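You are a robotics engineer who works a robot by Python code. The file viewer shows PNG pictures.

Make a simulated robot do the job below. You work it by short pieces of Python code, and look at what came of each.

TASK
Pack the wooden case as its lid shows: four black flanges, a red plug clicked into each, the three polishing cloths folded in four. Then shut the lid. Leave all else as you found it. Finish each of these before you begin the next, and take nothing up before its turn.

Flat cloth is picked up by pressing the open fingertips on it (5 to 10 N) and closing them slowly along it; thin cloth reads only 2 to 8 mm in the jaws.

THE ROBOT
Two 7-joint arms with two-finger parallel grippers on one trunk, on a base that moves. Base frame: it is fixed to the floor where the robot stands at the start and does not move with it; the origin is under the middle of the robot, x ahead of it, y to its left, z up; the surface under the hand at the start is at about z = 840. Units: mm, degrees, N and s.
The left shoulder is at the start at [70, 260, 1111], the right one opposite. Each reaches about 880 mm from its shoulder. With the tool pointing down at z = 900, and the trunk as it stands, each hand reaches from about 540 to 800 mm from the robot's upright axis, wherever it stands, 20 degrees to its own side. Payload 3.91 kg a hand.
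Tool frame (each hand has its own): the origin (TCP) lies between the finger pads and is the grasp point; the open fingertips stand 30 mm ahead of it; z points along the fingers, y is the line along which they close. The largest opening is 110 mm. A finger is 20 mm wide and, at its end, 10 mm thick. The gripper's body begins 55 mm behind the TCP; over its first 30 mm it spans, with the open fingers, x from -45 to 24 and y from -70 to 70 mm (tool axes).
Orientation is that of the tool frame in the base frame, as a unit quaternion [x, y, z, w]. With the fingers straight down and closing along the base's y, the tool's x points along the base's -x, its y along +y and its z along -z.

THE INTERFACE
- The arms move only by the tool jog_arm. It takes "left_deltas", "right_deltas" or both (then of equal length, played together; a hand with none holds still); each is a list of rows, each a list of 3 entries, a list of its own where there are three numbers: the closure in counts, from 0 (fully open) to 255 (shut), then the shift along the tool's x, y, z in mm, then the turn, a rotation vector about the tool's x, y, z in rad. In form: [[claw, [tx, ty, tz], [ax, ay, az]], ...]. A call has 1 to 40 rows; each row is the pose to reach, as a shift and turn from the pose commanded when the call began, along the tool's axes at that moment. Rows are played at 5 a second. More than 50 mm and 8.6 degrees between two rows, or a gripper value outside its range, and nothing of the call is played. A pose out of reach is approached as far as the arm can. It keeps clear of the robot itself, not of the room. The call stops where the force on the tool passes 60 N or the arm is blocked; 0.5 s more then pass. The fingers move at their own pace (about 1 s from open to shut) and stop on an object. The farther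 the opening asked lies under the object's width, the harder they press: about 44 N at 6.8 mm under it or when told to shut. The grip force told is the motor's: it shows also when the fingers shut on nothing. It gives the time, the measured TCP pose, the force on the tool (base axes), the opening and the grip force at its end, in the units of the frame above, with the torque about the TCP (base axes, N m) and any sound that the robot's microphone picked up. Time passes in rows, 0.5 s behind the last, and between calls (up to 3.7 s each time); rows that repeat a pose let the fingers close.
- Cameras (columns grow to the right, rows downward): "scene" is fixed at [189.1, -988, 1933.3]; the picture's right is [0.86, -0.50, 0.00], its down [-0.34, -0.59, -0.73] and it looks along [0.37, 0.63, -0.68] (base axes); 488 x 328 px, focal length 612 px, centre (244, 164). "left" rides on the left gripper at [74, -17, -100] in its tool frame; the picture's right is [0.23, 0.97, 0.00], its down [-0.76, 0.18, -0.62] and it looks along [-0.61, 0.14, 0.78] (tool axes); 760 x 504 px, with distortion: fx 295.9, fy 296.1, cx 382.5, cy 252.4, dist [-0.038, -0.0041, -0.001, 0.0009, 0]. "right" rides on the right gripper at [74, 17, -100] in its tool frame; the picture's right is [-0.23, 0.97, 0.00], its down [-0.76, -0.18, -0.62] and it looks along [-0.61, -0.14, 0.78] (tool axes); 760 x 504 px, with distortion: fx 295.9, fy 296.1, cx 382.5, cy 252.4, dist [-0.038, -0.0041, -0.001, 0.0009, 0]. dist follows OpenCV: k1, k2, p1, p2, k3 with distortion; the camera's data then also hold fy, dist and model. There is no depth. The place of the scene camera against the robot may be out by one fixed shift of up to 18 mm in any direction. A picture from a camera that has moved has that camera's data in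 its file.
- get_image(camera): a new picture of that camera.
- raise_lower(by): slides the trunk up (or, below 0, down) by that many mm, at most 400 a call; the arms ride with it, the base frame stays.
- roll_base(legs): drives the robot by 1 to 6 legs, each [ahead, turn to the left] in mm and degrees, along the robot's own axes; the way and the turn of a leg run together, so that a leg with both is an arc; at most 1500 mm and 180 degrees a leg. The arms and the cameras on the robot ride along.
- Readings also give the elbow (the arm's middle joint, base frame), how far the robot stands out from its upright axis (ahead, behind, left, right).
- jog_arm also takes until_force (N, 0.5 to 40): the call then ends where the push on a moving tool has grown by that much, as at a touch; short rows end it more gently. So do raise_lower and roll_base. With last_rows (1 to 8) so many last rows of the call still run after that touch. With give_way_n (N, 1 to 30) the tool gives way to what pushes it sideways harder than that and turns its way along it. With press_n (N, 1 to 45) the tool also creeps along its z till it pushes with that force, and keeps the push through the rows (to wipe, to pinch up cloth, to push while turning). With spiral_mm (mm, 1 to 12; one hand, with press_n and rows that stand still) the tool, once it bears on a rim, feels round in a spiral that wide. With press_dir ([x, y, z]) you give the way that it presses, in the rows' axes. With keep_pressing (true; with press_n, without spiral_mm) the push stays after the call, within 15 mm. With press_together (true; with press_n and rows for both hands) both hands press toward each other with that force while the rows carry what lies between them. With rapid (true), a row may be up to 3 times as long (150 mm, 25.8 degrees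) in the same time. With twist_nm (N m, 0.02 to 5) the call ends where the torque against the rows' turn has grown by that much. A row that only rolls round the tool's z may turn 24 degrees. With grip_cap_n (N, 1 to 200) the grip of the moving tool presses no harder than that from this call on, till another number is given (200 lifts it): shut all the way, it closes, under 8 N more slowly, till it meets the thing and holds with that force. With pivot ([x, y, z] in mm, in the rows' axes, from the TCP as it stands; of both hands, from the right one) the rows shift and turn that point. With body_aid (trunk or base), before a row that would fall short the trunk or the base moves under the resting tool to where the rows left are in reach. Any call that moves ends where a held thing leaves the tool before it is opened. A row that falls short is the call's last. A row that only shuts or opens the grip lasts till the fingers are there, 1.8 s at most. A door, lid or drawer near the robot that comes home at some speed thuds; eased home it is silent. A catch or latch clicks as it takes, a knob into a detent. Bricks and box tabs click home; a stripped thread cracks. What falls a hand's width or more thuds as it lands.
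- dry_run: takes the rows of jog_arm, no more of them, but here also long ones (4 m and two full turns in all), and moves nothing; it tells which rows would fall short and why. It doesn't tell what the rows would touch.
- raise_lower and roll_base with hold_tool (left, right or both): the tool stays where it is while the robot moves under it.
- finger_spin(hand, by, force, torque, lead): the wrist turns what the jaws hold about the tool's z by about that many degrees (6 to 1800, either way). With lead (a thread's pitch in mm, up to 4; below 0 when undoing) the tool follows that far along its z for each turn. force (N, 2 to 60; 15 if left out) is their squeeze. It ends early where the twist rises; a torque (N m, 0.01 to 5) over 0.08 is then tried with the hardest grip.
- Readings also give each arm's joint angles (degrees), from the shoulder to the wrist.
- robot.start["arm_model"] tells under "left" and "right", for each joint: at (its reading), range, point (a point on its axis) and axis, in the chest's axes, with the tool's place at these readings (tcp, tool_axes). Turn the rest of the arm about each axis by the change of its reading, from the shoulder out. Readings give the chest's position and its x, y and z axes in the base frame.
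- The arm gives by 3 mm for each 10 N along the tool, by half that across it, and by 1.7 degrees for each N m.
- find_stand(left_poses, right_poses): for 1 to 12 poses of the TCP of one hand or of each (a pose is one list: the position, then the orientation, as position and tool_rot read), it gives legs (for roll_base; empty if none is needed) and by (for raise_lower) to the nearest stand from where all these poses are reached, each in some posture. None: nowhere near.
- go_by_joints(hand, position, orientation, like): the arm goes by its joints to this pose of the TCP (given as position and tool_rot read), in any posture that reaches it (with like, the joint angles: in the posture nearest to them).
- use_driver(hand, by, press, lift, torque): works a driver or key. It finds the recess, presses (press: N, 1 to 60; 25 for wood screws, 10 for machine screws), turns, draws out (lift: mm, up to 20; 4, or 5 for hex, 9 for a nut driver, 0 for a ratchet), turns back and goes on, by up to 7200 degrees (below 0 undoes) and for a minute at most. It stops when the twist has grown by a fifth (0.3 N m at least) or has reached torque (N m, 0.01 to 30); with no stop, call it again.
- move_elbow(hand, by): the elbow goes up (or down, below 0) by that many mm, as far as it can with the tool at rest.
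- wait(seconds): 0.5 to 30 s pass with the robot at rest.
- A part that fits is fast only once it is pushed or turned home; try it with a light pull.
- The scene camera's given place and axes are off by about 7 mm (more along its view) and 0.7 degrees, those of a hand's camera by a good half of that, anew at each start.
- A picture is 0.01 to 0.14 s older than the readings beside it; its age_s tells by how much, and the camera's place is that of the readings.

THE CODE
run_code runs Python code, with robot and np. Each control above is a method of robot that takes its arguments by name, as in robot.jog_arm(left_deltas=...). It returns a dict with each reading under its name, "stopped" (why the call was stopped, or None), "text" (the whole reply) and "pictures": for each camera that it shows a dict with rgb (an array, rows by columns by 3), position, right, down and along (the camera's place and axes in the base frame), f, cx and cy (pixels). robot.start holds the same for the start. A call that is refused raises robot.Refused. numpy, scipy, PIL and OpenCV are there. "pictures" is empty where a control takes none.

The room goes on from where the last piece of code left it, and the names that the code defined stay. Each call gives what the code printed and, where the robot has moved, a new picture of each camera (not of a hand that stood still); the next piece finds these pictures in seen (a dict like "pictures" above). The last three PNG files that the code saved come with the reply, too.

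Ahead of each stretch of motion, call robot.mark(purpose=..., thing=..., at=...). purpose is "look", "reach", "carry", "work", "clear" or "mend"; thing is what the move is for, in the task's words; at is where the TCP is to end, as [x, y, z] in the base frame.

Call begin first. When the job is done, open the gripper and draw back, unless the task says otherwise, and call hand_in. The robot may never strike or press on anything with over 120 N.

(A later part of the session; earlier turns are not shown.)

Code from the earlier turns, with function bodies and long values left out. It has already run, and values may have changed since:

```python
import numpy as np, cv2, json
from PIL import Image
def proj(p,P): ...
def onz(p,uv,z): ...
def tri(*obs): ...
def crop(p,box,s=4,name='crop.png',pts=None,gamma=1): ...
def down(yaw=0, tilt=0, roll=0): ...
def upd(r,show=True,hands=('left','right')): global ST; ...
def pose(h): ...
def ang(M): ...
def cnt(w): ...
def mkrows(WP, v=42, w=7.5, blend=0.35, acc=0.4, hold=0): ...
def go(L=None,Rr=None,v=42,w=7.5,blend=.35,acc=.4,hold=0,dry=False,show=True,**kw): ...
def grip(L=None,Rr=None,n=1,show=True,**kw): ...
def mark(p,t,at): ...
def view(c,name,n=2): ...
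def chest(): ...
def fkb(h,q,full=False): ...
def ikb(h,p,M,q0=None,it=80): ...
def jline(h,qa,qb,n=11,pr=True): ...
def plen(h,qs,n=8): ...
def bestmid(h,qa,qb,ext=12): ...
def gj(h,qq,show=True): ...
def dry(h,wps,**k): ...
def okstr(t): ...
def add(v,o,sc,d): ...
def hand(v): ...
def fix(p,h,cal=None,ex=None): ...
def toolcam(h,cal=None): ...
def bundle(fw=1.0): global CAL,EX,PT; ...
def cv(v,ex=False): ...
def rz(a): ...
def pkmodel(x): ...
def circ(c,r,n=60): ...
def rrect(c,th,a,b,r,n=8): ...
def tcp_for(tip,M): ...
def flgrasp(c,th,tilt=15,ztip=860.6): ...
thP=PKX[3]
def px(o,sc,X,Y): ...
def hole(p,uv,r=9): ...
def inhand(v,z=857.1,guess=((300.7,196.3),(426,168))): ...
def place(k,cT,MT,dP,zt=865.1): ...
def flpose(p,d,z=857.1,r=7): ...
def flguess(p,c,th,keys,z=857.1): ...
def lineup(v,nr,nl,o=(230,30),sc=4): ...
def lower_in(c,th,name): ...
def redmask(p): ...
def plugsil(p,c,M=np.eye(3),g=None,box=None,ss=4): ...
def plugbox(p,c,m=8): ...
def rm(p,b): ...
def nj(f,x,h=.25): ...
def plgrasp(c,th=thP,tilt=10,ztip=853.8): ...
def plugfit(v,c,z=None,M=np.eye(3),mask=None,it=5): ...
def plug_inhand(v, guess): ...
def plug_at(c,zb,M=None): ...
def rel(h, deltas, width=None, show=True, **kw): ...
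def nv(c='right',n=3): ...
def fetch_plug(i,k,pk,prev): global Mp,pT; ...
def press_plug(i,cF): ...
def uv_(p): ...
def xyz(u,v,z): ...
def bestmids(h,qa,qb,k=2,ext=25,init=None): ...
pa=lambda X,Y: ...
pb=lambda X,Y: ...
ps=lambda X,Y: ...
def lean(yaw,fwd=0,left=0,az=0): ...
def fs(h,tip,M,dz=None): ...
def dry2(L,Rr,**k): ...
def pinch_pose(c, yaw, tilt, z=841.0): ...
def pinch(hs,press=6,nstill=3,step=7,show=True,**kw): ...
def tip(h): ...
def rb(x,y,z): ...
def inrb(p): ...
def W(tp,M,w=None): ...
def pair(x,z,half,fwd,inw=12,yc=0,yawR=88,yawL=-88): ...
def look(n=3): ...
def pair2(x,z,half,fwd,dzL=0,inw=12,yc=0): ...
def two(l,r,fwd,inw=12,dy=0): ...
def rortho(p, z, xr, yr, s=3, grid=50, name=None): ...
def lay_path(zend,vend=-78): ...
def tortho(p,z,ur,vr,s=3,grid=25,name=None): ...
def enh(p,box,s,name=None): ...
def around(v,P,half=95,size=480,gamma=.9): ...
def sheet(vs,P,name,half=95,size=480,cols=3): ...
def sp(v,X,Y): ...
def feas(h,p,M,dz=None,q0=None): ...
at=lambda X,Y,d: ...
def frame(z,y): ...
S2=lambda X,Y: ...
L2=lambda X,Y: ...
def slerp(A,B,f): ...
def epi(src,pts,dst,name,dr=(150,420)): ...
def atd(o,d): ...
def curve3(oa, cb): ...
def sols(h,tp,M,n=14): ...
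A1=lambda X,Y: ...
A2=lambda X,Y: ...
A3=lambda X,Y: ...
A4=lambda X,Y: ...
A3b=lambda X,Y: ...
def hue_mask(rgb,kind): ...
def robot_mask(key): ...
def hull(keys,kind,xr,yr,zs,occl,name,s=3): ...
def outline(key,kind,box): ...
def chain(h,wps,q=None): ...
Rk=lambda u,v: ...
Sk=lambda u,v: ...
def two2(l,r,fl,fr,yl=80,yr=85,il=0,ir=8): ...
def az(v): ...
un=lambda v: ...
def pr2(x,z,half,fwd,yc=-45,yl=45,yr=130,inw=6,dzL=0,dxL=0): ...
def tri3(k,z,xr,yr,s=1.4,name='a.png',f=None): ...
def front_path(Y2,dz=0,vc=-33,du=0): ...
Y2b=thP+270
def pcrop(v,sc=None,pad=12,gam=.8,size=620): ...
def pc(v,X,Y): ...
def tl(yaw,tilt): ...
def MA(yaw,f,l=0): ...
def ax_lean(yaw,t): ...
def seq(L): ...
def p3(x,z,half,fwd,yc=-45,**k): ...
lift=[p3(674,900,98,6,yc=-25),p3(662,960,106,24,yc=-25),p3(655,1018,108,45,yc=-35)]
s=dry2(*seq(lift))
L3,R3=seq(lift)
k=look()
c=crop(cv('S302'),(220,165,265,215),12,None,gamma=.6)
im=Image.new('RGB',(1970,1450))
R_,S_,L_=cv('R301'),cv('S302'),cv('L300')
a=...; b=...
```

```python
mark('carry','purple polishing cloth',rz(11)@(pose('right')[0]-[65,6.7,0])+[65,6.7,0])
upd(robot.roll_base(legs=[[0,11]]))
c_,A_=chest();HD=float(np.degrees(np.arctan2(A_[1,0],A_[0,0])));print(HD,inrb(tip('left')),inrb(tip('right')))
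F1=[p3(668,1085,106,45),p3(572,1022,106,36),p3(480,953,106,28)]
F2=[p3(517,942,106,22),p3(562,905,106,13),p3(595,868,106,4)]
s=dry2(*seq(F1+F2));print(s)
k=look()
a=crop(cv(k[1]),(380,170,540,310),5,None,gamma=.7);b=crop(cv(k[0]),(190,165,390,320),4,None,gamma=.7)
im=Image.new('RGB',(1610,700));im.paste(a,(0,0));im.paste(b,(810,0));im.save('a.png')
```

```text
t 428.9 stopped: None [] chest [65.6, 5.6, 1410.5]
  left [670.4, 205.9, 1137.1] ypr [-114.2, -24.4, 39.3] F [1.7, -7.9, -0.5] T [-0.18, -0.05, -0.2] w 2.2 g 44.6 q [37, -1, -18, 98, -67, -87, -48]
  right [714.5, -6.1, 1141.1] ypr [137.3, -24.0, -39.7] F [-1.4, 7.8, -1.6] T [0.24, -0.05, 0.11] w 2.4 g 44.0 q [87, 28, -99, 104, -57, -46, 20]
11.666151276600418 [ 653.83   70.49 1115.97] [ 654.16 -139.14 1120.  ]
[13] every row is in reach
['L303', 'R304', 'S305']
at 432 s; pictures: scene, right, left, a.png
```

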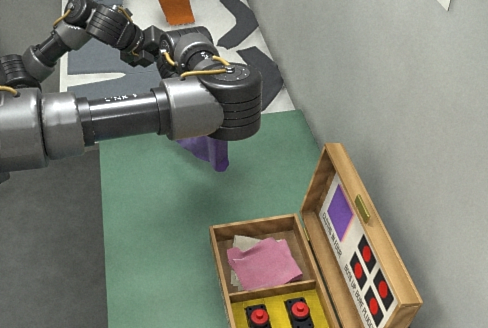

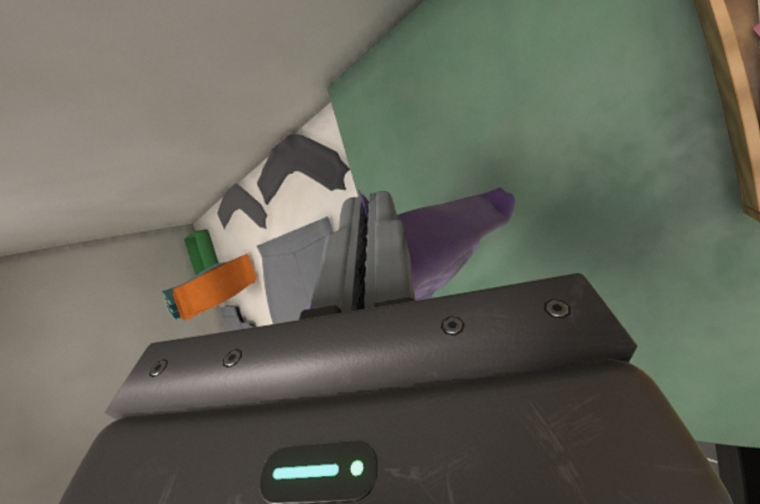

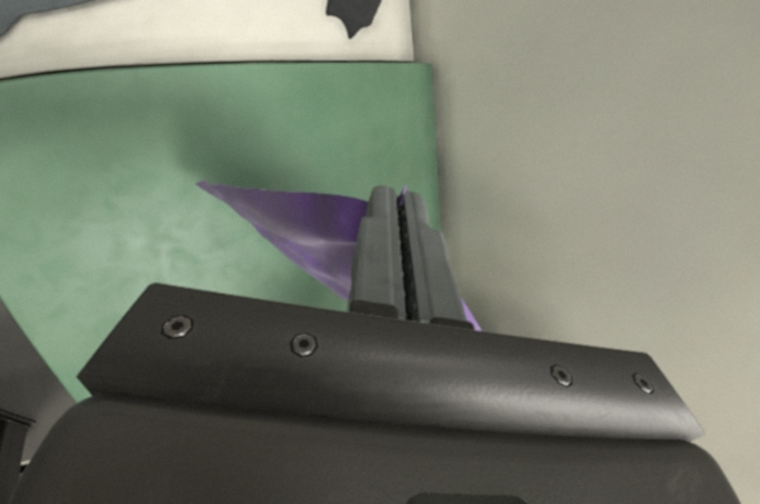

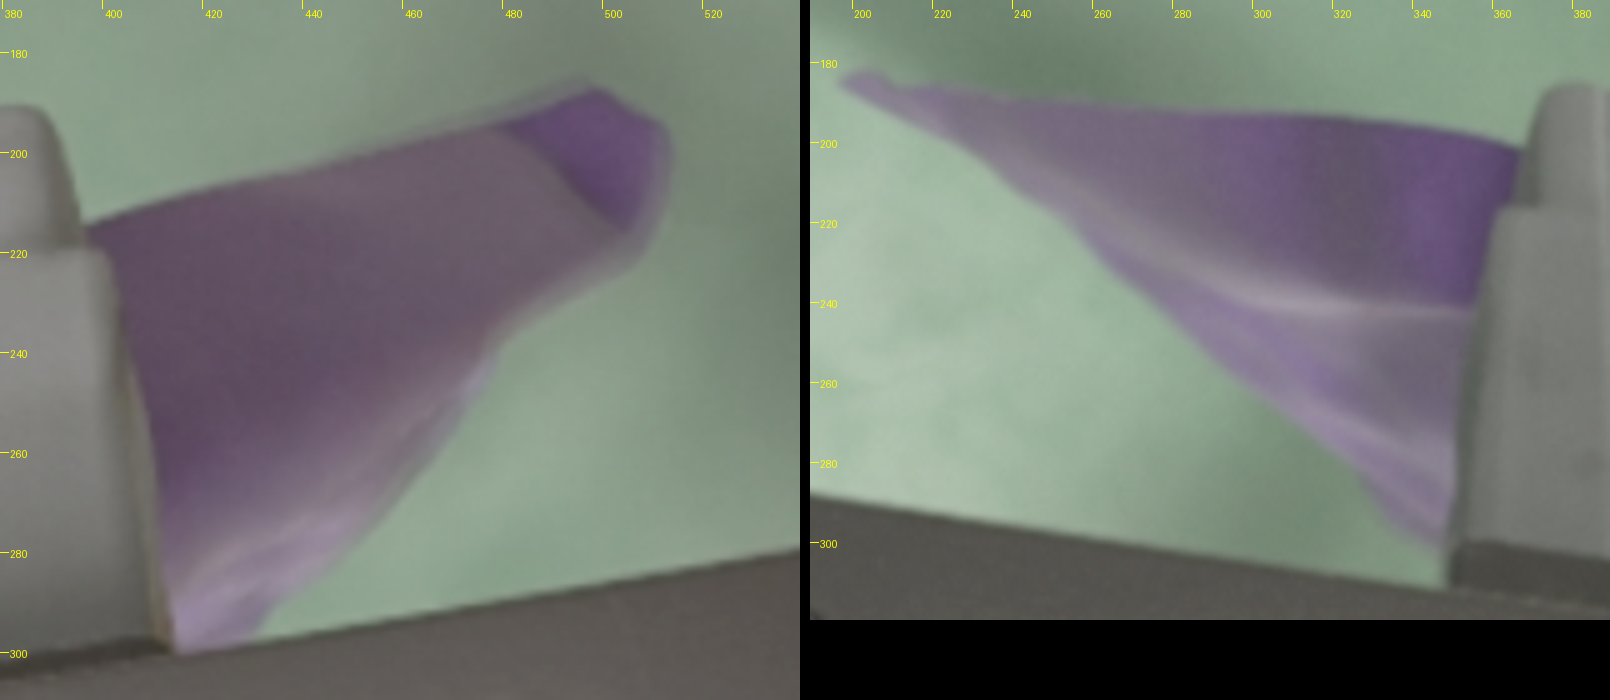

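```python
k=look()
crop(cv(k[2]),(170,125,245,180),14,'a.png',gamma=.6)
R_,S_,L_=cv(k[1]),cv(k[2]),cv(k[0])
P=np.array([rb(621,99,890),rb(625,-101,896),rb(636,-125,901),rb(652,-128,910)]);print(proj(S_,P)+[1,2])
```

```text
['L306', 'R307', 'S308']
[[165.23 135.81]
 [213.28 170.93]
 [222.69 172.34]
 [228.26 167.42]]
at 432 s; pictures: a.png
```

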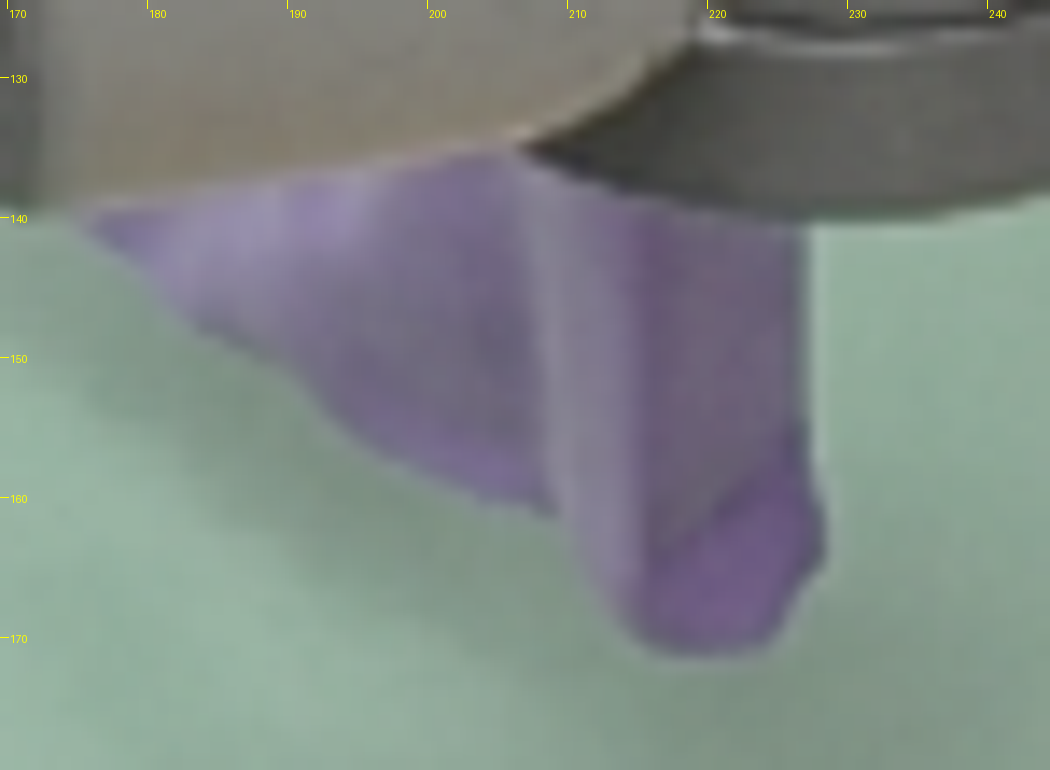

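```python
F1=[p3(672,1088,100.5,45,yc=-42),p3(575,1018,100.5,36,yc=-45),p3(478,950,100.5,28,yc=-45)]
F2=[p3(517,940,100.5,22),p3(562,905,100.5,13),p3(595,868,100.5,4)]
s=dry2(*seq(F1+F2));assert 'every row' in s,s
mark('work','purple polishing cloth',F1[-1][1][0])
L3,R3=seq(F1);go(L=L3,Rr=R3,v=[16,20,20],w=5);print(inrb(tip('left')),inrb(tip('right')))
k=look()
tri3(k,843,(430,720),(-260,150),1.45,'a.png')
```

```text
t 436.2 stopped: None ["left joints allow a turn about the tool's z of: [130.0, -310.0]", "right joints allow a turn about the tool's z of: [150.0, -220.0]"] chest [65.7, 6.4, 1409.7]
  left [508.0, 157.1, 976.3] ypr [-118.8, -14.0, 25.0] F [-0.5, 0.1, 0.4] T [-0.06, -0.06, -0.07] w 2.2 g 43.7 q [11, -2, -20, 108, -67, -92, -46]
  right [550.4, -45.7, 976.8] ypr [142.2, -14.1, -25.0] F [0.3, 0.4, -0.5] T [0.03, -0.01, 0.01] w 2.4 g 44.1 q [70, 28, -106, 115, -60, -53, 34]
[477.55  54.95 949.91] [ 478.09 -145.86  950.42]
['L309', 'R310', 'S311']
at 437 s; pictures: scene, right, left, a.png
```

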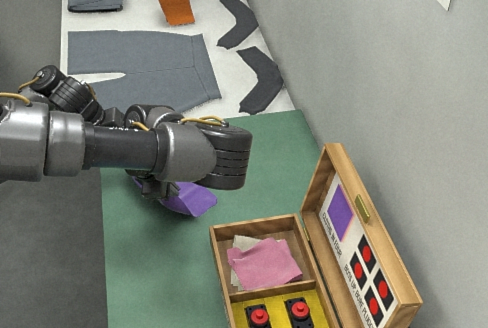

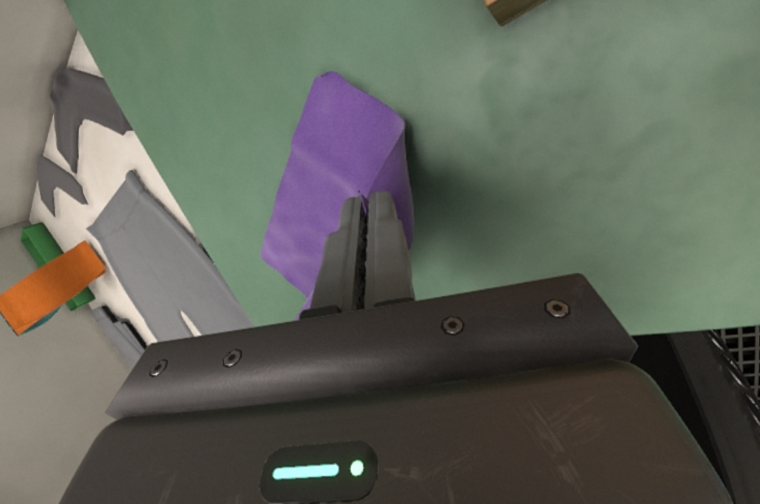

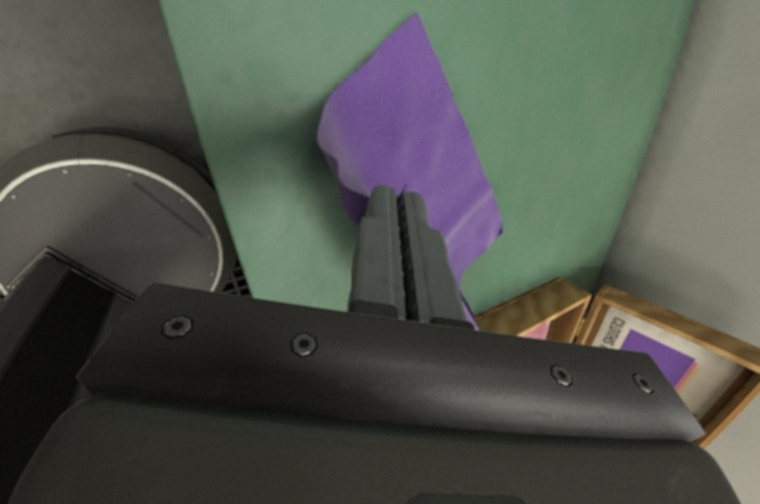

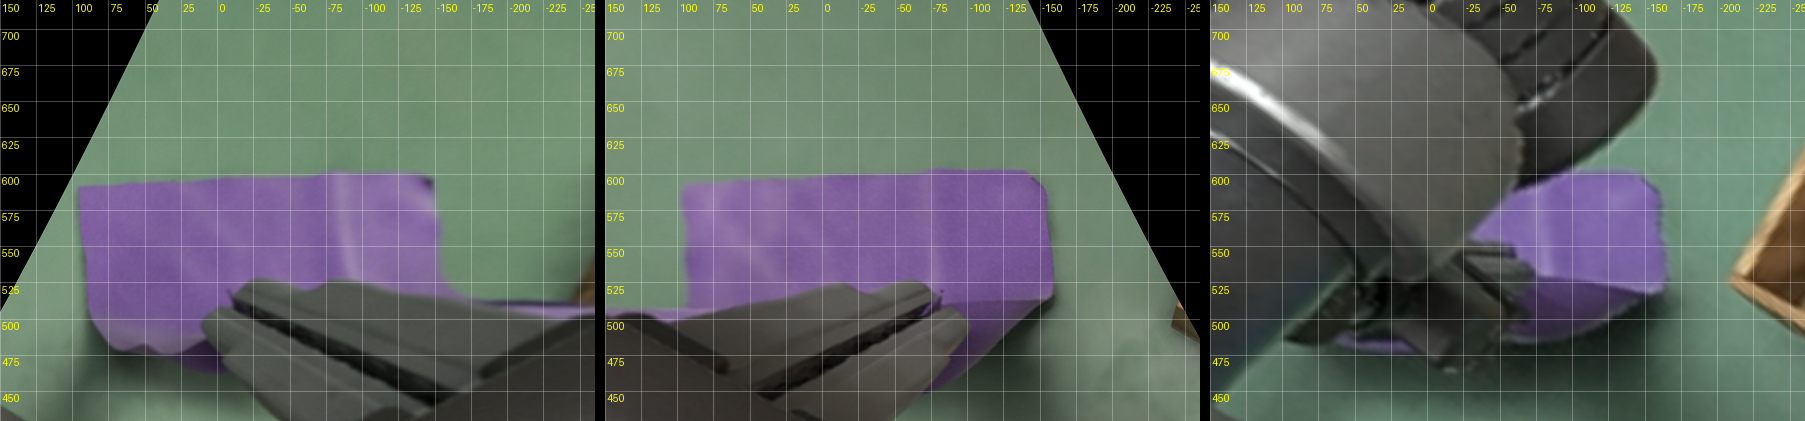

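```python
def p4(x,z,half,fwd,yc=-31,rot=2.6,inw=4):
    d=half*np.array([-np.sin(np.radians(rot)),np.cos(np.radians(rot))])
    return W(rb(x+d[0],yc+d[1],z),lean(-132+rot+HD,fwd,-inw,HD)),W(rb(x-d[0],yc-d[1],z),lean(132+rot+HD,fwd,inw,HD))
F2=[p4(512,938,102,22,yc=-38,rot=1.5,inw=6),p4(553,903,104,13,yc=-33,inw=5),p4(574,872,105,5,inw=4)]
F3=[p4(588,866,106,3,inw=3)]
s=dry2(*seq(F2+F3));print(s);assert 'every row' in s,s
mark('work','purple polishing cloth',F2[-1][1][0])
L3,R3=seq(F2);go(L=L3,Rr=R3,v=[16,14,10],w=5);print(inrb(tip('left')),inrb(tip('right')))
k=look()
tri3(k,843,(430,680),(-220,150),1.65,'a.png')
```

```text
[7] every row is in reach
t 439.7 stopped: None ["left joints allow a turn about the tool's z of: [210.0, -140.0]", "right joints allow a turn about the tool's z of: [340.0, -200.0]"] chest [65.5, 6.4, 1409.7]
  left [605.5, 194.5, 902.1] ypr [-117.9, -0.0, 6.6] F [1.0, -4.4, 0.1] T [-0.17, -0.05, -0.03] w 2.2 g 44.3 q [32, -6, -12, 60, -57, -85, -59]
  right [657.1, -11.0, 902.2] ypr [146.6, -0.3, -6.9] F [-0.6, 4.2, 0.3] T [0.17, 0.06, 0.0] w 2.4 g 44.6 q [69, 14, -104, 63, -58, -11, 4]
[569.55  72.85 872.3 ] [ 578.54 -134.23  872.42]
['L312', 'R313', 'S314']
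at 440 s; pictures: scene, right, left, a.png
```

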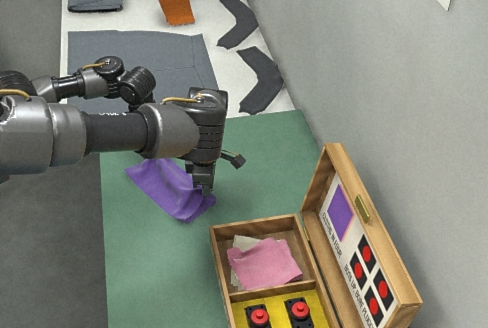

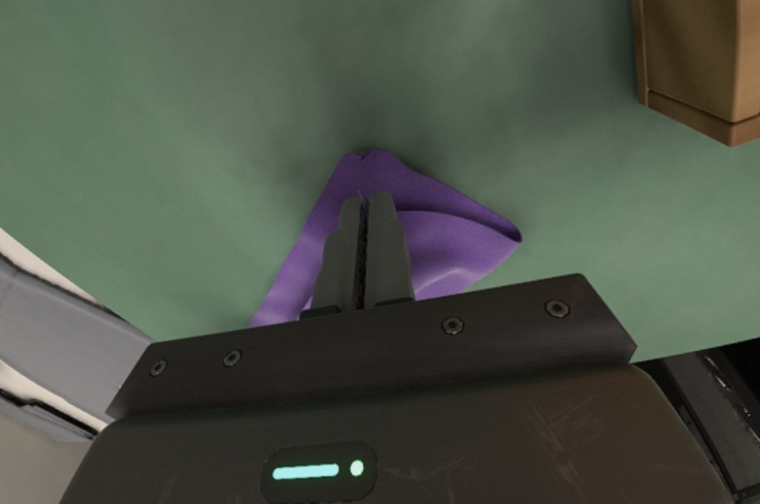

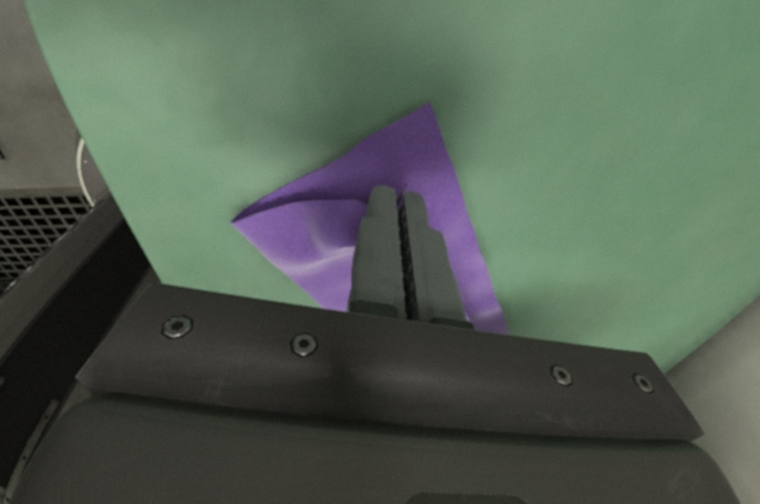

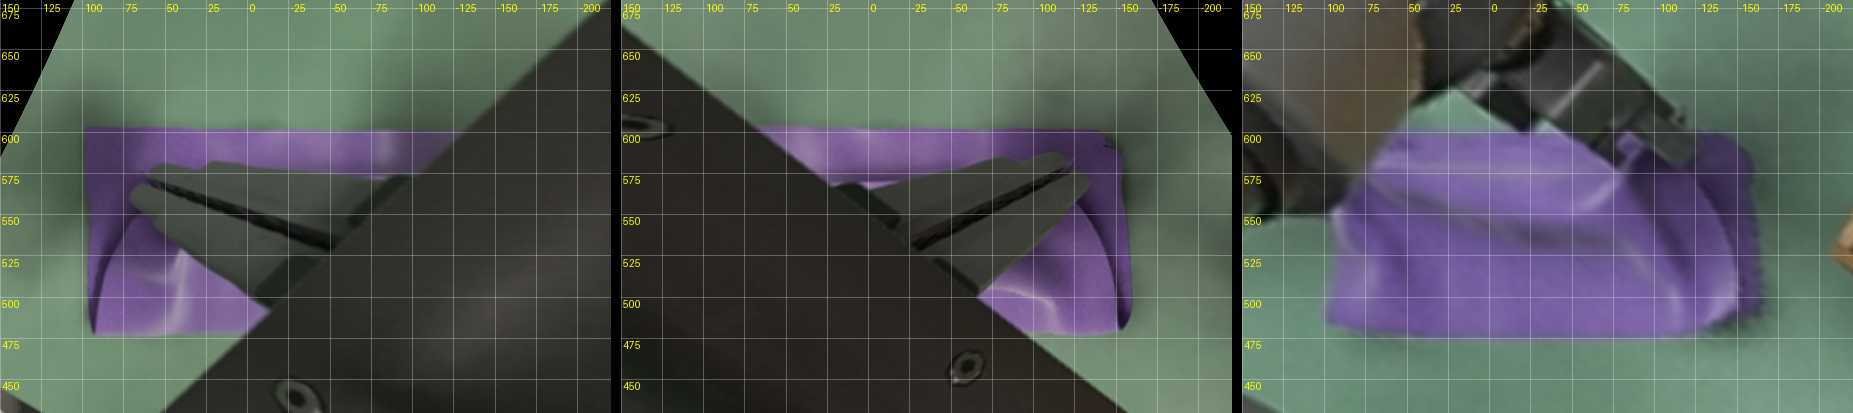

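```python
F3=[p4(587,865,102.5,3,yc=-29.5,rot=0,inw=3)]
s=dry2(*seq(F3));assert 'every row' in s,s
mark('work','purple polishing cloth',F3[-1][1][0])
L3,R3=seq(F3);go(L=L3,Rr=R3,v=8,w=4);print(inrb(tip('left')),inrb(tip('right')))
k=look()
tri3(k,843,(430,680),(-220,150),1.65,'a.png')
```

```text
t 441.0 stopped: None ["left joints allow a turn about the tool's z of: [200.0, -150.0]", "right joints allow a turn about the tool's z of: [340.0, -200.0]"] chest [65.6, 6.7, 1409.7]
  left [623.9, 198.8, 894.6] ypr [-120.5, 0.3, 4.3] F [0.6, -3.4, 0.0] T [-0.16, -0.06, -0.02] w 2.2 g 44.5 q [38, -5, -16, 50, -53, -80, -64]
  right [666.4, -6.4, 894.7] ypr [143.6, -0.2, -4.1] F [-0.5, 3.5, 0.4] T [0.11, 0.02, 0.01] w 2.4 g 44.1 q [69, 9, -104, 54, -60, -7, 4]
[587.16  73.6  864.68] [ 587.4  -132.99  864.78]
['L315', 'R316', 'S317']
at 441 s; pictures: scene, right, left, a.png
```

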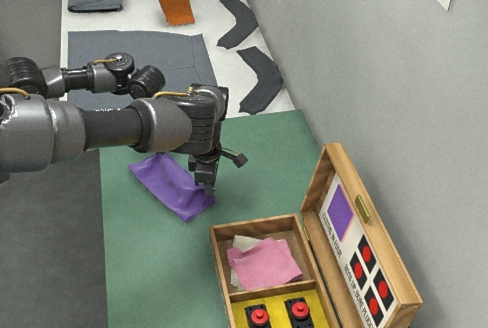

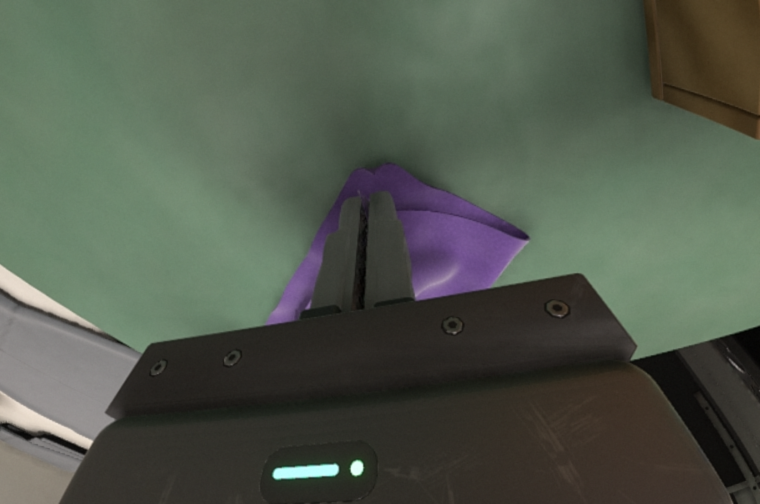

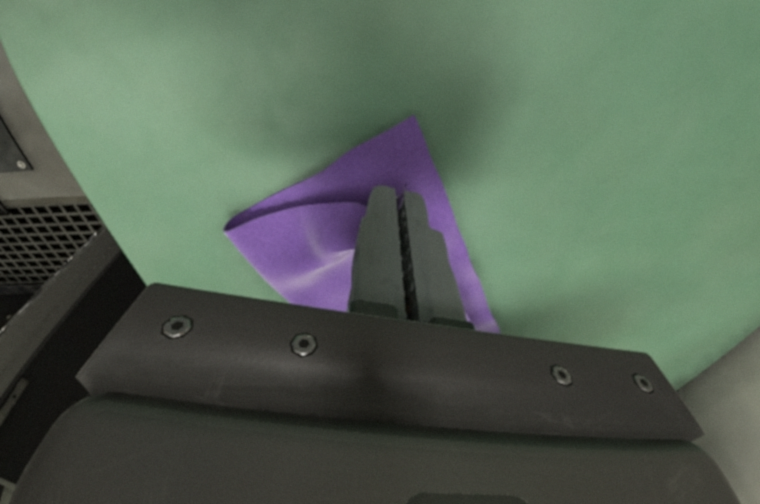

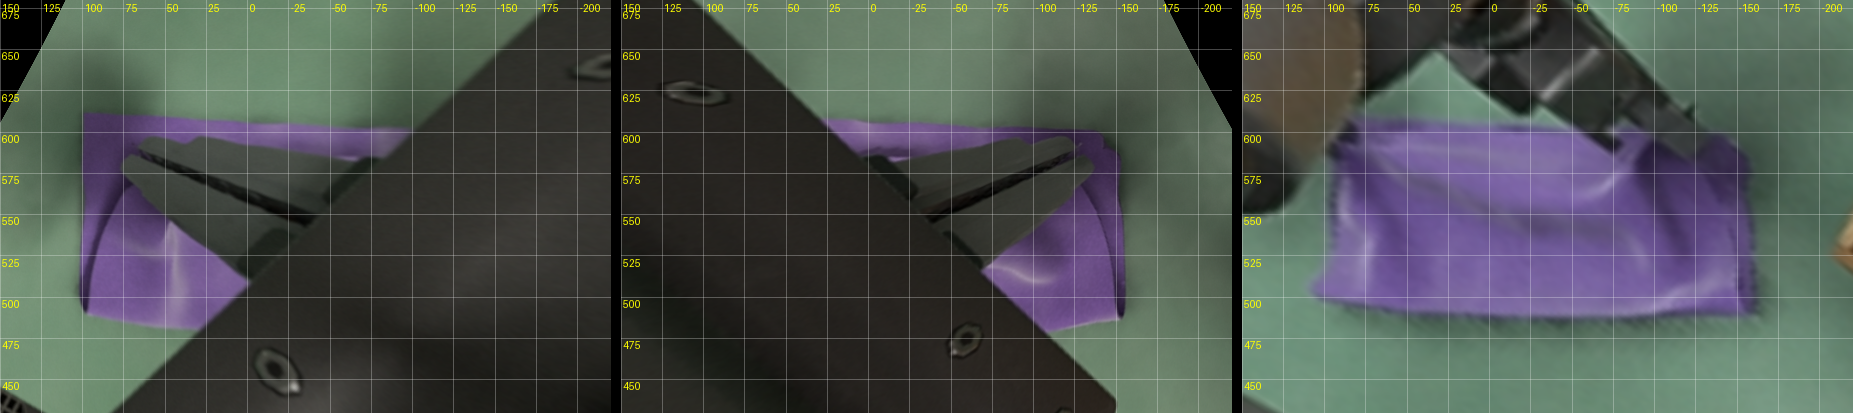

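```python
mark('clear','purple polishing cloth',pose('right')[0])
grip(L=46,Rr=46)
k=look()
tri3(k,843,(430,680),(-220,150),1.65,'a.png')
```

```text
t 442.2 stopped: None ["left joints allow a turn about the tool's z of: [200.0, -150.0]", "right joints allow a turn about the tool's z of: [340.0, -200.0]"] chest [65.7, 6.8, 1409.7]
  left [623.1, 199.7, 894.8] ypr [-120.4, 0.1, 4.1] F [0.0, 0.1, 0.2] T [-0.03, 0.02, 0.01] w 46.4 g 0.0 q [38, -5, -16, 50, -53, -81, -63]
  right [666.3, -7.9, 894.0] ypr [143.6, -0.2, -3.8] F [0.2, 0.0, 0.2] T [-0.01, 0.04, -0.01] w 45.9 g 0.1 q [69, 9, -104, 54, -60, -7, 3]
['L318', 'R319', 'S320']
at 442 s; pictures: scene, right, left, a.png
```

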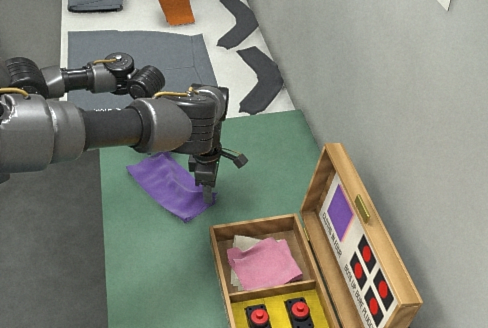

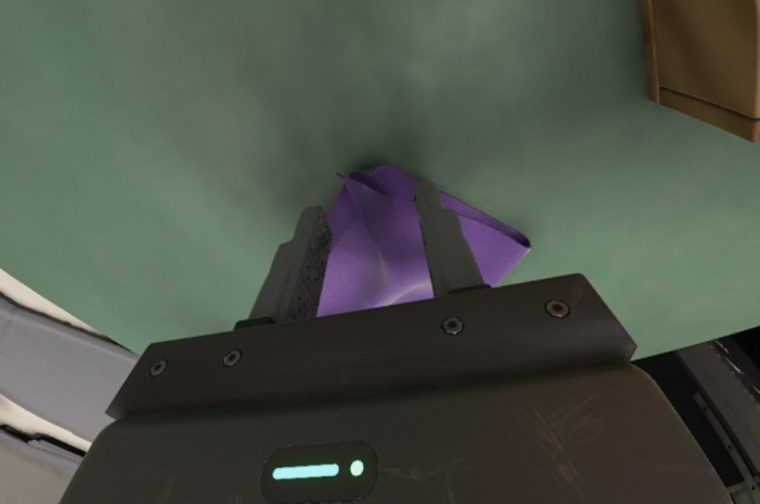

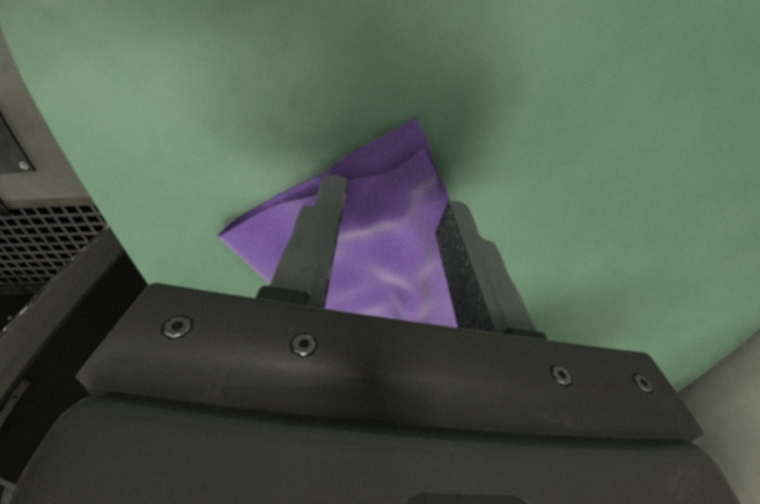

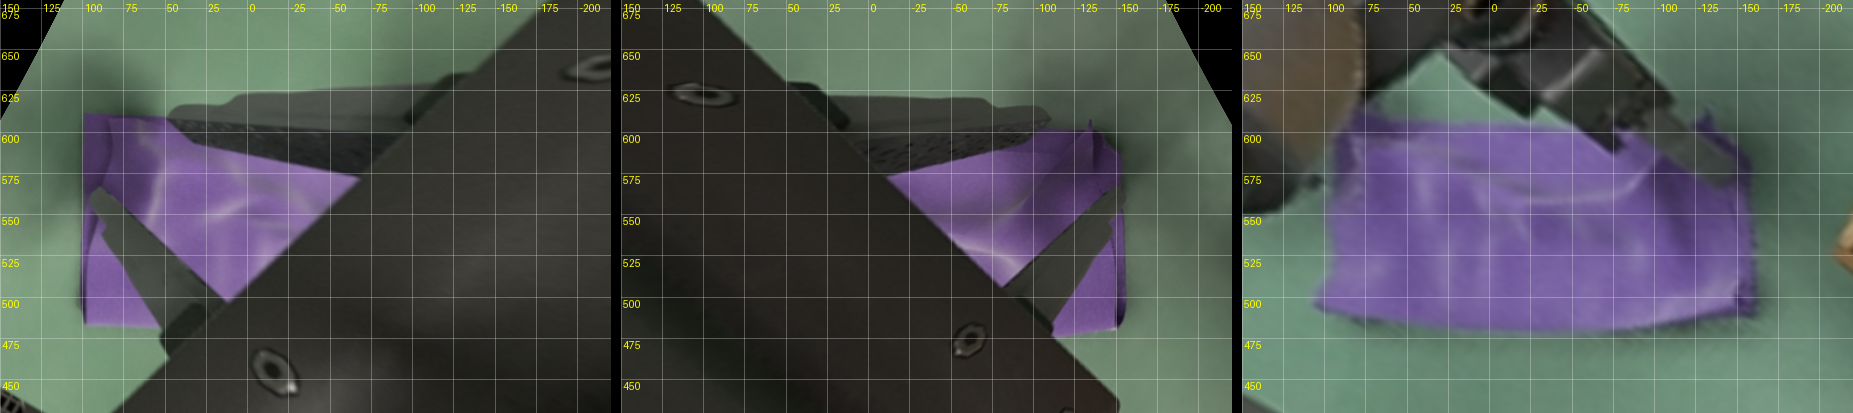

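```python
Y1=HD+178
PL=[W(rb(585,85,912),lean(-132+HD,6,-3,HD),46),W(rb(565,170,965),lean(-115+HD,12,-5,HD),46),W(rb(545,240,990),lean(-100+HD,16,-8,HD),46)]
PR=[W(rb(583,-130,910),down(150),46),W(rb(565,-80,922),down(170),46),W(rb(545,-24,905),down(Y1),46)]
s=dry2(PL,PR);print(s)
print(dry('right',PR+[W(rb(542,-18,839),down(Y1))]))
assert 'fall short' not in s
mark('reach','purple polishing cloth',PR[-1][0])
go(L=PL,Rr=PR,v=36)
k=look()
tri3(k,845,(430,680),(-220,150),1.65,'a.png')
```

```text
[9] every row is in reach
[11] every row is in reach
t 446.6 stopped: None ["left joints allow a turn about the tool's z of: [230.0, -130.0]", "right joints allow a turn about the tool's z of: [220.0, -170.0]"] chest [65.4, 7.2, 1410.7]
  left [542.2, 355.1, 1018.4] ypr [-90.5, 4.9, 17.4] F [0.0, 0.0, 0.0] T [-0.02, 0.02, 0.0] w 46.4 g 0.1 q [72, 42, -90, 102, -64, -25, 42]
  right [605.1, 94.2, 935.3] ypr [-170.6, 0.2, 0.1] F [0.4, -0.2, 0.4] T [0.02, 0.06, -0.01] w 45.9 g 0.0 q [76, -5, -114, 56, -64, 0, -23]
['L321', 'R322', 'S323']
at 447 s; pictures: scene, right, left, a.png
```

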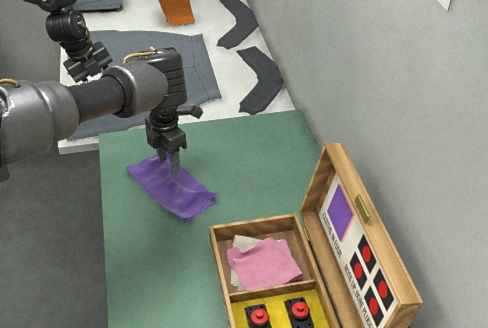

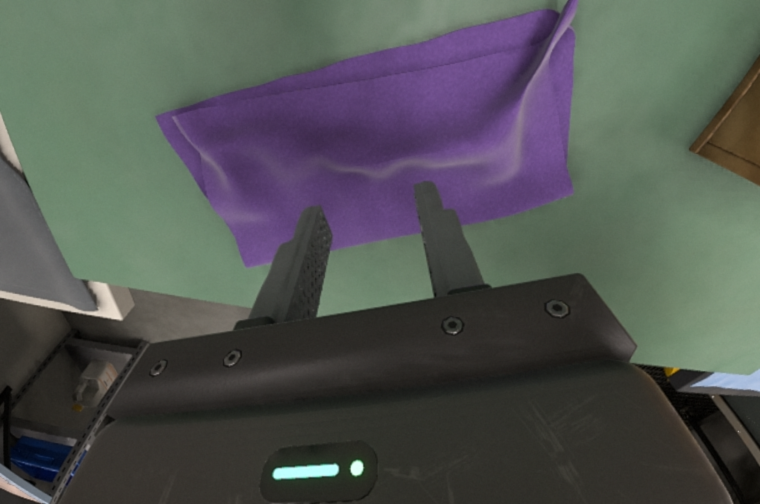

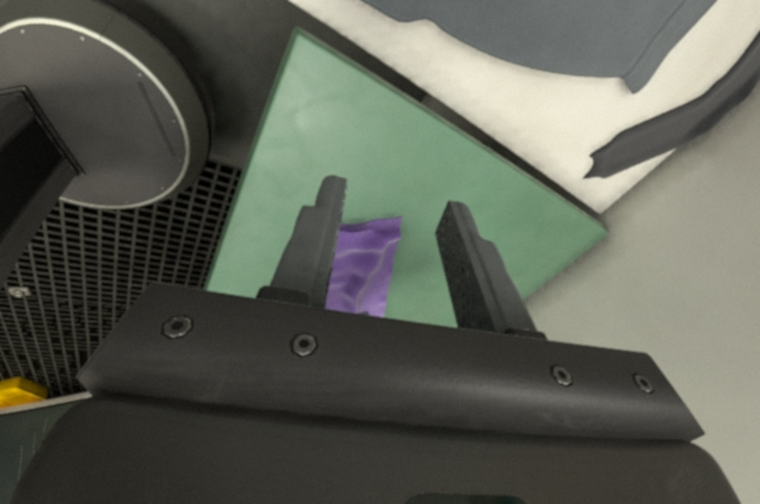

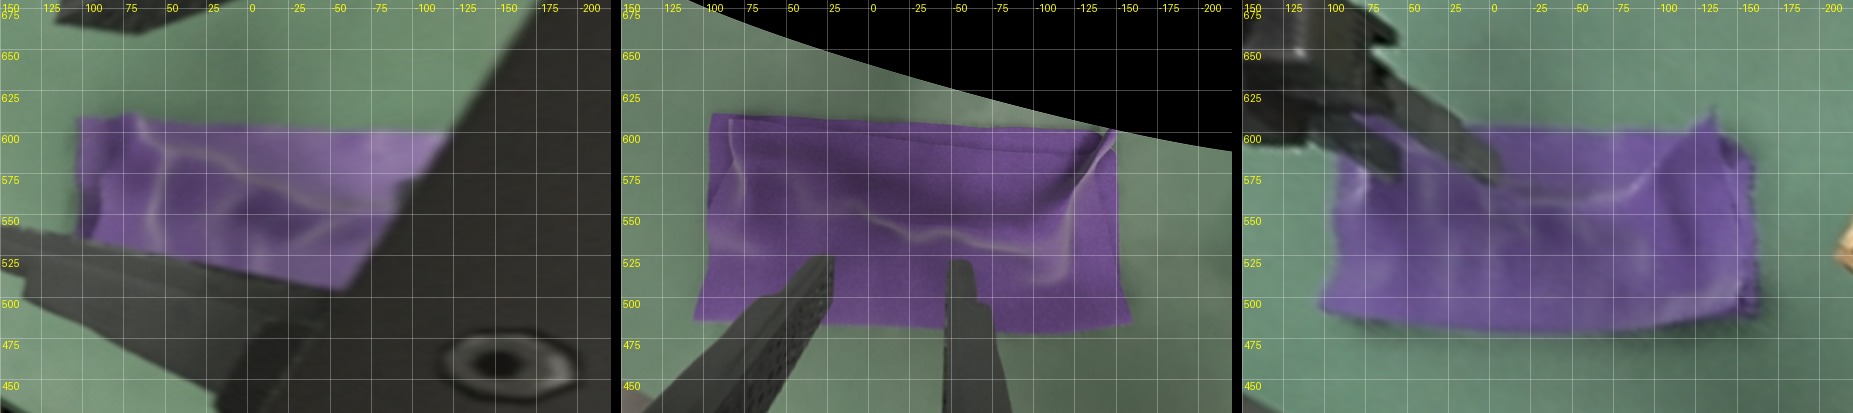

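```python
P=[W(rb(542.5,-19,853),down(Y1),46)]
s=dry('right',P+[W(rb(542.5,-19,839),down(Y1))]);assert 'every row' in s,s
mark('reach','purple polishing cloth',P[-1][0])
go(Rr=P,v=20,show=False)
pinch(['right'],6,6);print(inrb(tip('right')))
k=look()
tri3(k,845,(430,680),(-220,150),1.65,'a.png')
```

```text
t 451.9 stopped: None ["right joints allow a turn about the tool's z of: [300.0, -160.0]"] chest [64.8, 6.6, 1410.7]
  right [600.4, 97.7, 872.2] ypr [-170.2, -0.3, 0.3] F [-0.1, -1.3, 6.4] T [-0.06, 0.02, -0.02] w 8.1 g 39.5 q [68, -10, -118, 42, -58, 2, -30]
[543.12 -19.16 842.2 ]
['L324', 'R325', 'S326']
at 452 s; pictures: scene, right, a.png
```

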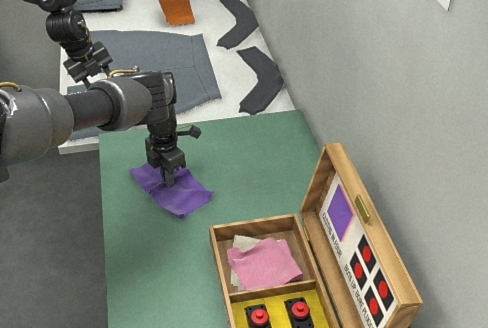

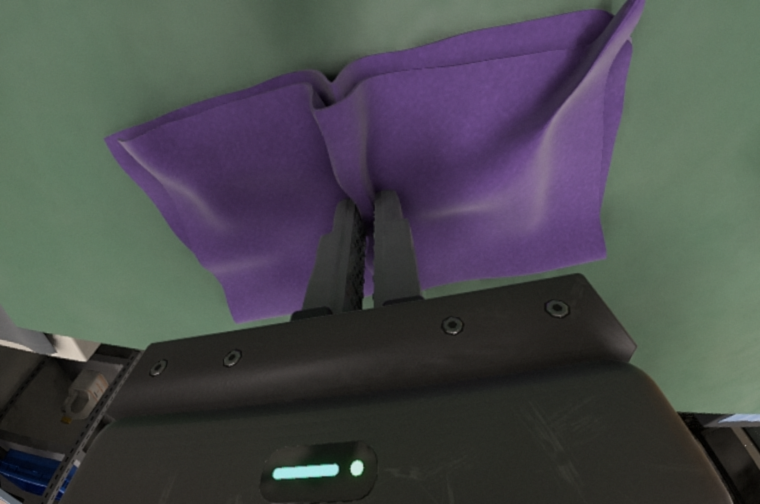

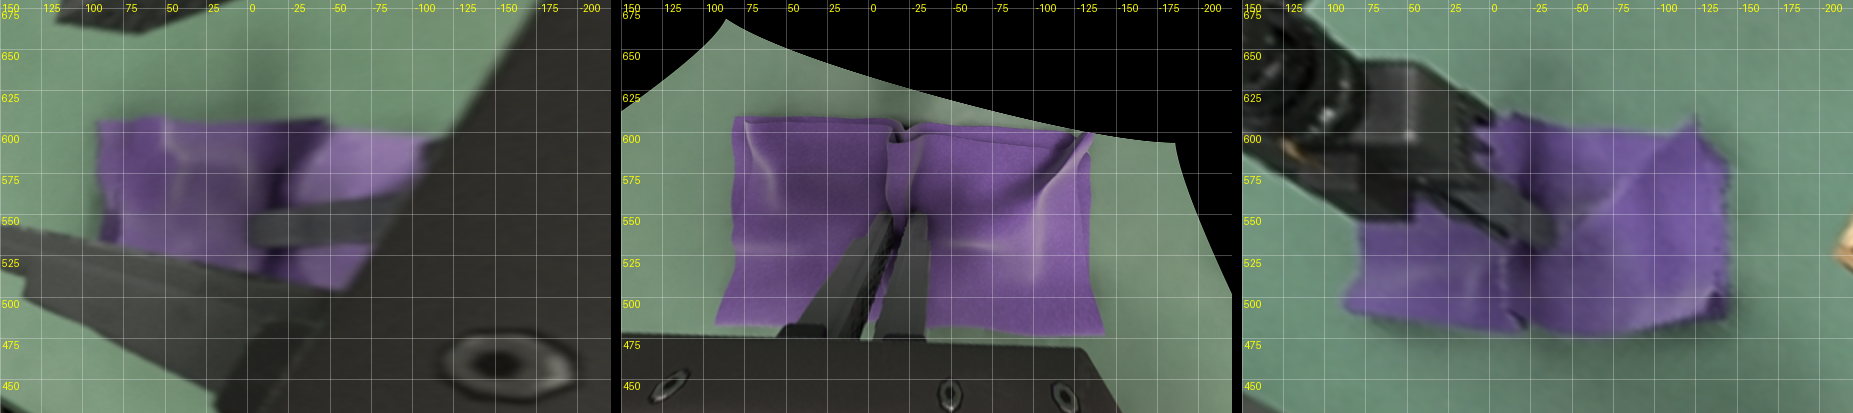

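```python
P=[W(rb(543,-20,900),down(Y1)),W(rb(543,-30,975),lean(Y1,12,0,HD)),W(xyz(552,200,1022),lean(Y1+20,24,0,HD-8)),W(xyz(565,65,1038),lean(Y1+50,28,0,thP+8)),W(xyz(572,-30,1040),lean(Y2b,28,0,thP))]
FP=[W(xyz(597,-30,995),lean(Y2b,24,0,thP)),W(xyz(659,-30,965),lean(Y2b,16,0,thP)),W(xyz(728,-30,925),lean(Y2b,6,0,thP)),W(xyz(761,-30,890),lean(Y2b,-3,0,thP))]
s=dry('right',P+FP);print(s);assert 'every row' in s
mark('carry','purple polishing cloth',P[-1][0])
go(Rr=P,v=[22,30,34,34,30],w=6.5)
k=look()
a=crop(cv(k[1]),(240,0,500,280),3,None,gamma=.7);b=crop(cv(k[2]),(170,195,310,300),7,None,gamma=.7)
im=Image.new('RGB',(1770,840));im.paste(a,(0,0));im.paste(b,(790,0));im.save('a.png')
```

```text
[22] every row is in reach
t 456.3 stopped: None ["right joints allow a turn about the tool's z of: [200.0, -140.0]"] chest [65.6, 6.7, 1411.0]
  right [520.6, -205.2, 1063.2] ypr [-108.3, -0.2, 27.7] F [0.0, 0.5, -0.3] T [-0.08, -0.02, -0.04] w 7.8 g 38.7 q [98, 21, -139, 139, -77, -44, -30]
['L327', 'R328', 'S329']
at 457 s; pictures: scene, right, a.png
```

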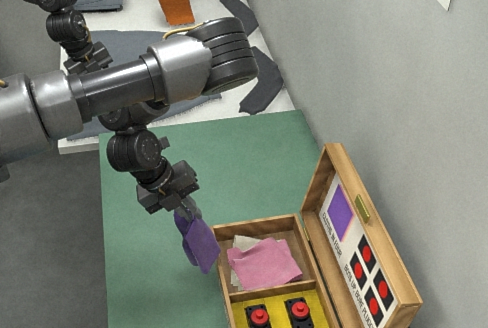

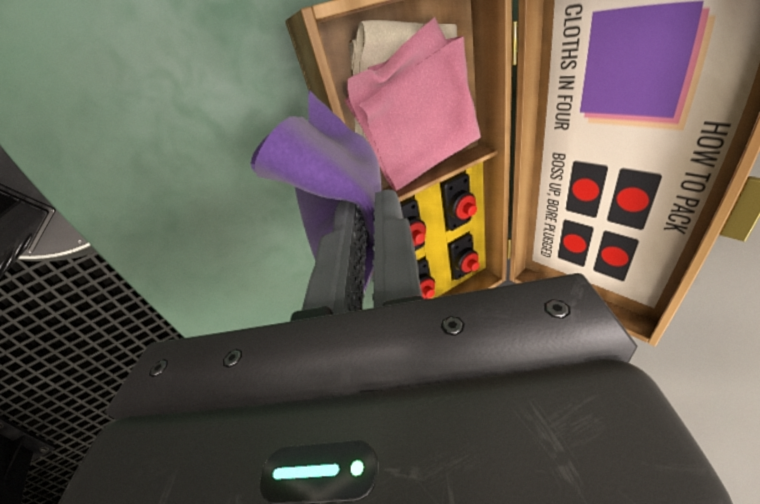

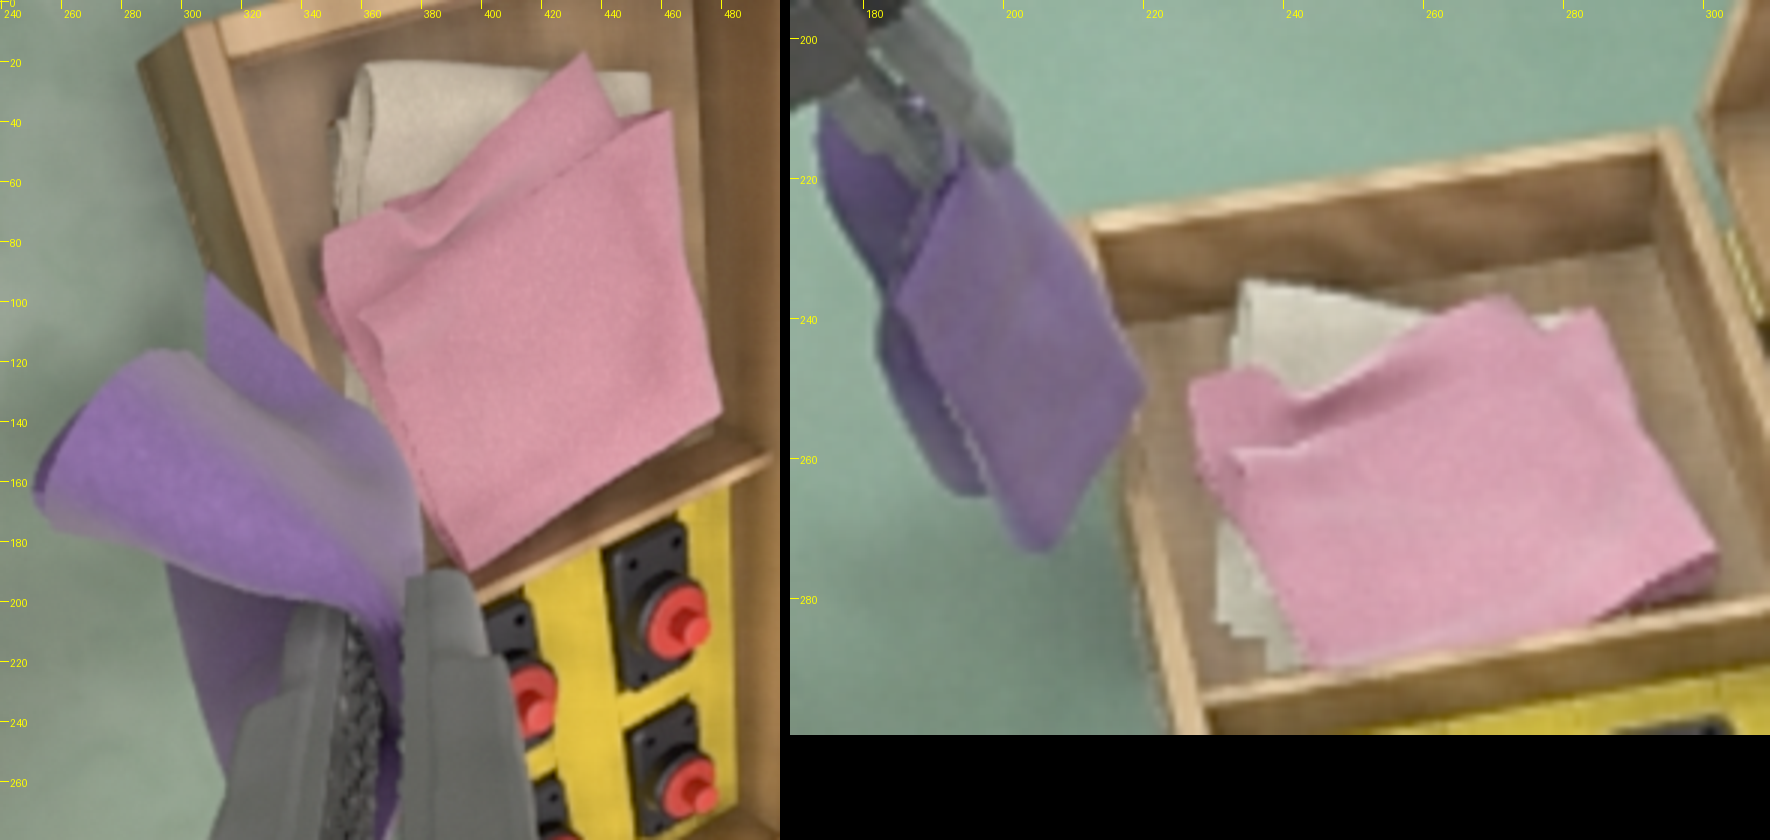

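```python
R_,S_=cv('R328'),cv('S329')
print('tip',uv_(tip('right')).round(),proj(S_,tip('right')))
r=tri((R_,(309,91)),(S_,(220-1,250-2)));print('open corner',uv_(r[0]).round(),r[1])
for n,a,b in(('hood',(251,161),(173.5,214)),('hood2',(290,116),(180,205))):
    r=tri((R_,a),(S_,(b[0]-1,b[1]-2)));print(n,uv_(r[0]).round(),r[1])
for n,uv in(('bottom',(205,271)),('bottom2',(195,263)),('leftv',(183,235))):
    for z in(910,930,950,1000,1020): print(n,z,uv_(np.ravel(onz(S_,uv,z))).round(),round(np.linalg.norm(np.ravel(onz(S_,uv,z))-tip('right'))))
for n,a,b in(('pinkSpineR',(479,137),(302-1,273-2)),('pinkSpineL',(462,37),(285-1,239-2)),('pinkInner',(434,18),(270-1,237-2)),('pinkCorner',(347,80),(227-1,249-2))):
    r=tri((R_,a),(S_,b));print(n,uv_(r[0]).round(),r[1])
```

```text
tip [ 573.  -30. 1037.] [193.8 216. ]
open corner [616.  11. 872.] [11.9, 11.9]
hood [ 532.    7. 1018.] [0.5, 0.5]
hood2 [ 551.   20. 1029.] [2.6, 2.6]
bottom 910 [583. -73. 910.] 134
bottom 930 [582. -88. 930.] 122
bottom 950 [ 580. -104.  950.] 114
bottom 1000 [ 576. -143. 1000.] 119
bottom 1020 [ 575. -158. 1020.] 129
bottom2 910 [566. -48. 910.] 128
bottom2 930 [564. -64. 930.] 112
bottom2 950 [563. -80. 950.] 100
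bottom2 1000 [ 560. -120. 1000.] 98
bottom2 1020 [ 559. -136. 1020.] 108
leftv 910 [551.  36. 910.] 144
leftv 930 [550.  18. 930.] 119
leftv 950 [549.   1. 950.] 95
leftv 1000 [ 547.  -43. 1000.] 47
leftv 1020 [ 546.  -61. 1020.] 44
pinkSpineR [787. -94. 881.] [2.5, 2.5]
pinkSpineL [777.  13. 874.] [2.5, 2.5]
pinkInner [748.  35. 866.] [0.3, 0.3]
pinkCorner [641.   9. 877.] [2.0, 2.0]
at 457 s; pictures: none, as the robot has not moved
```

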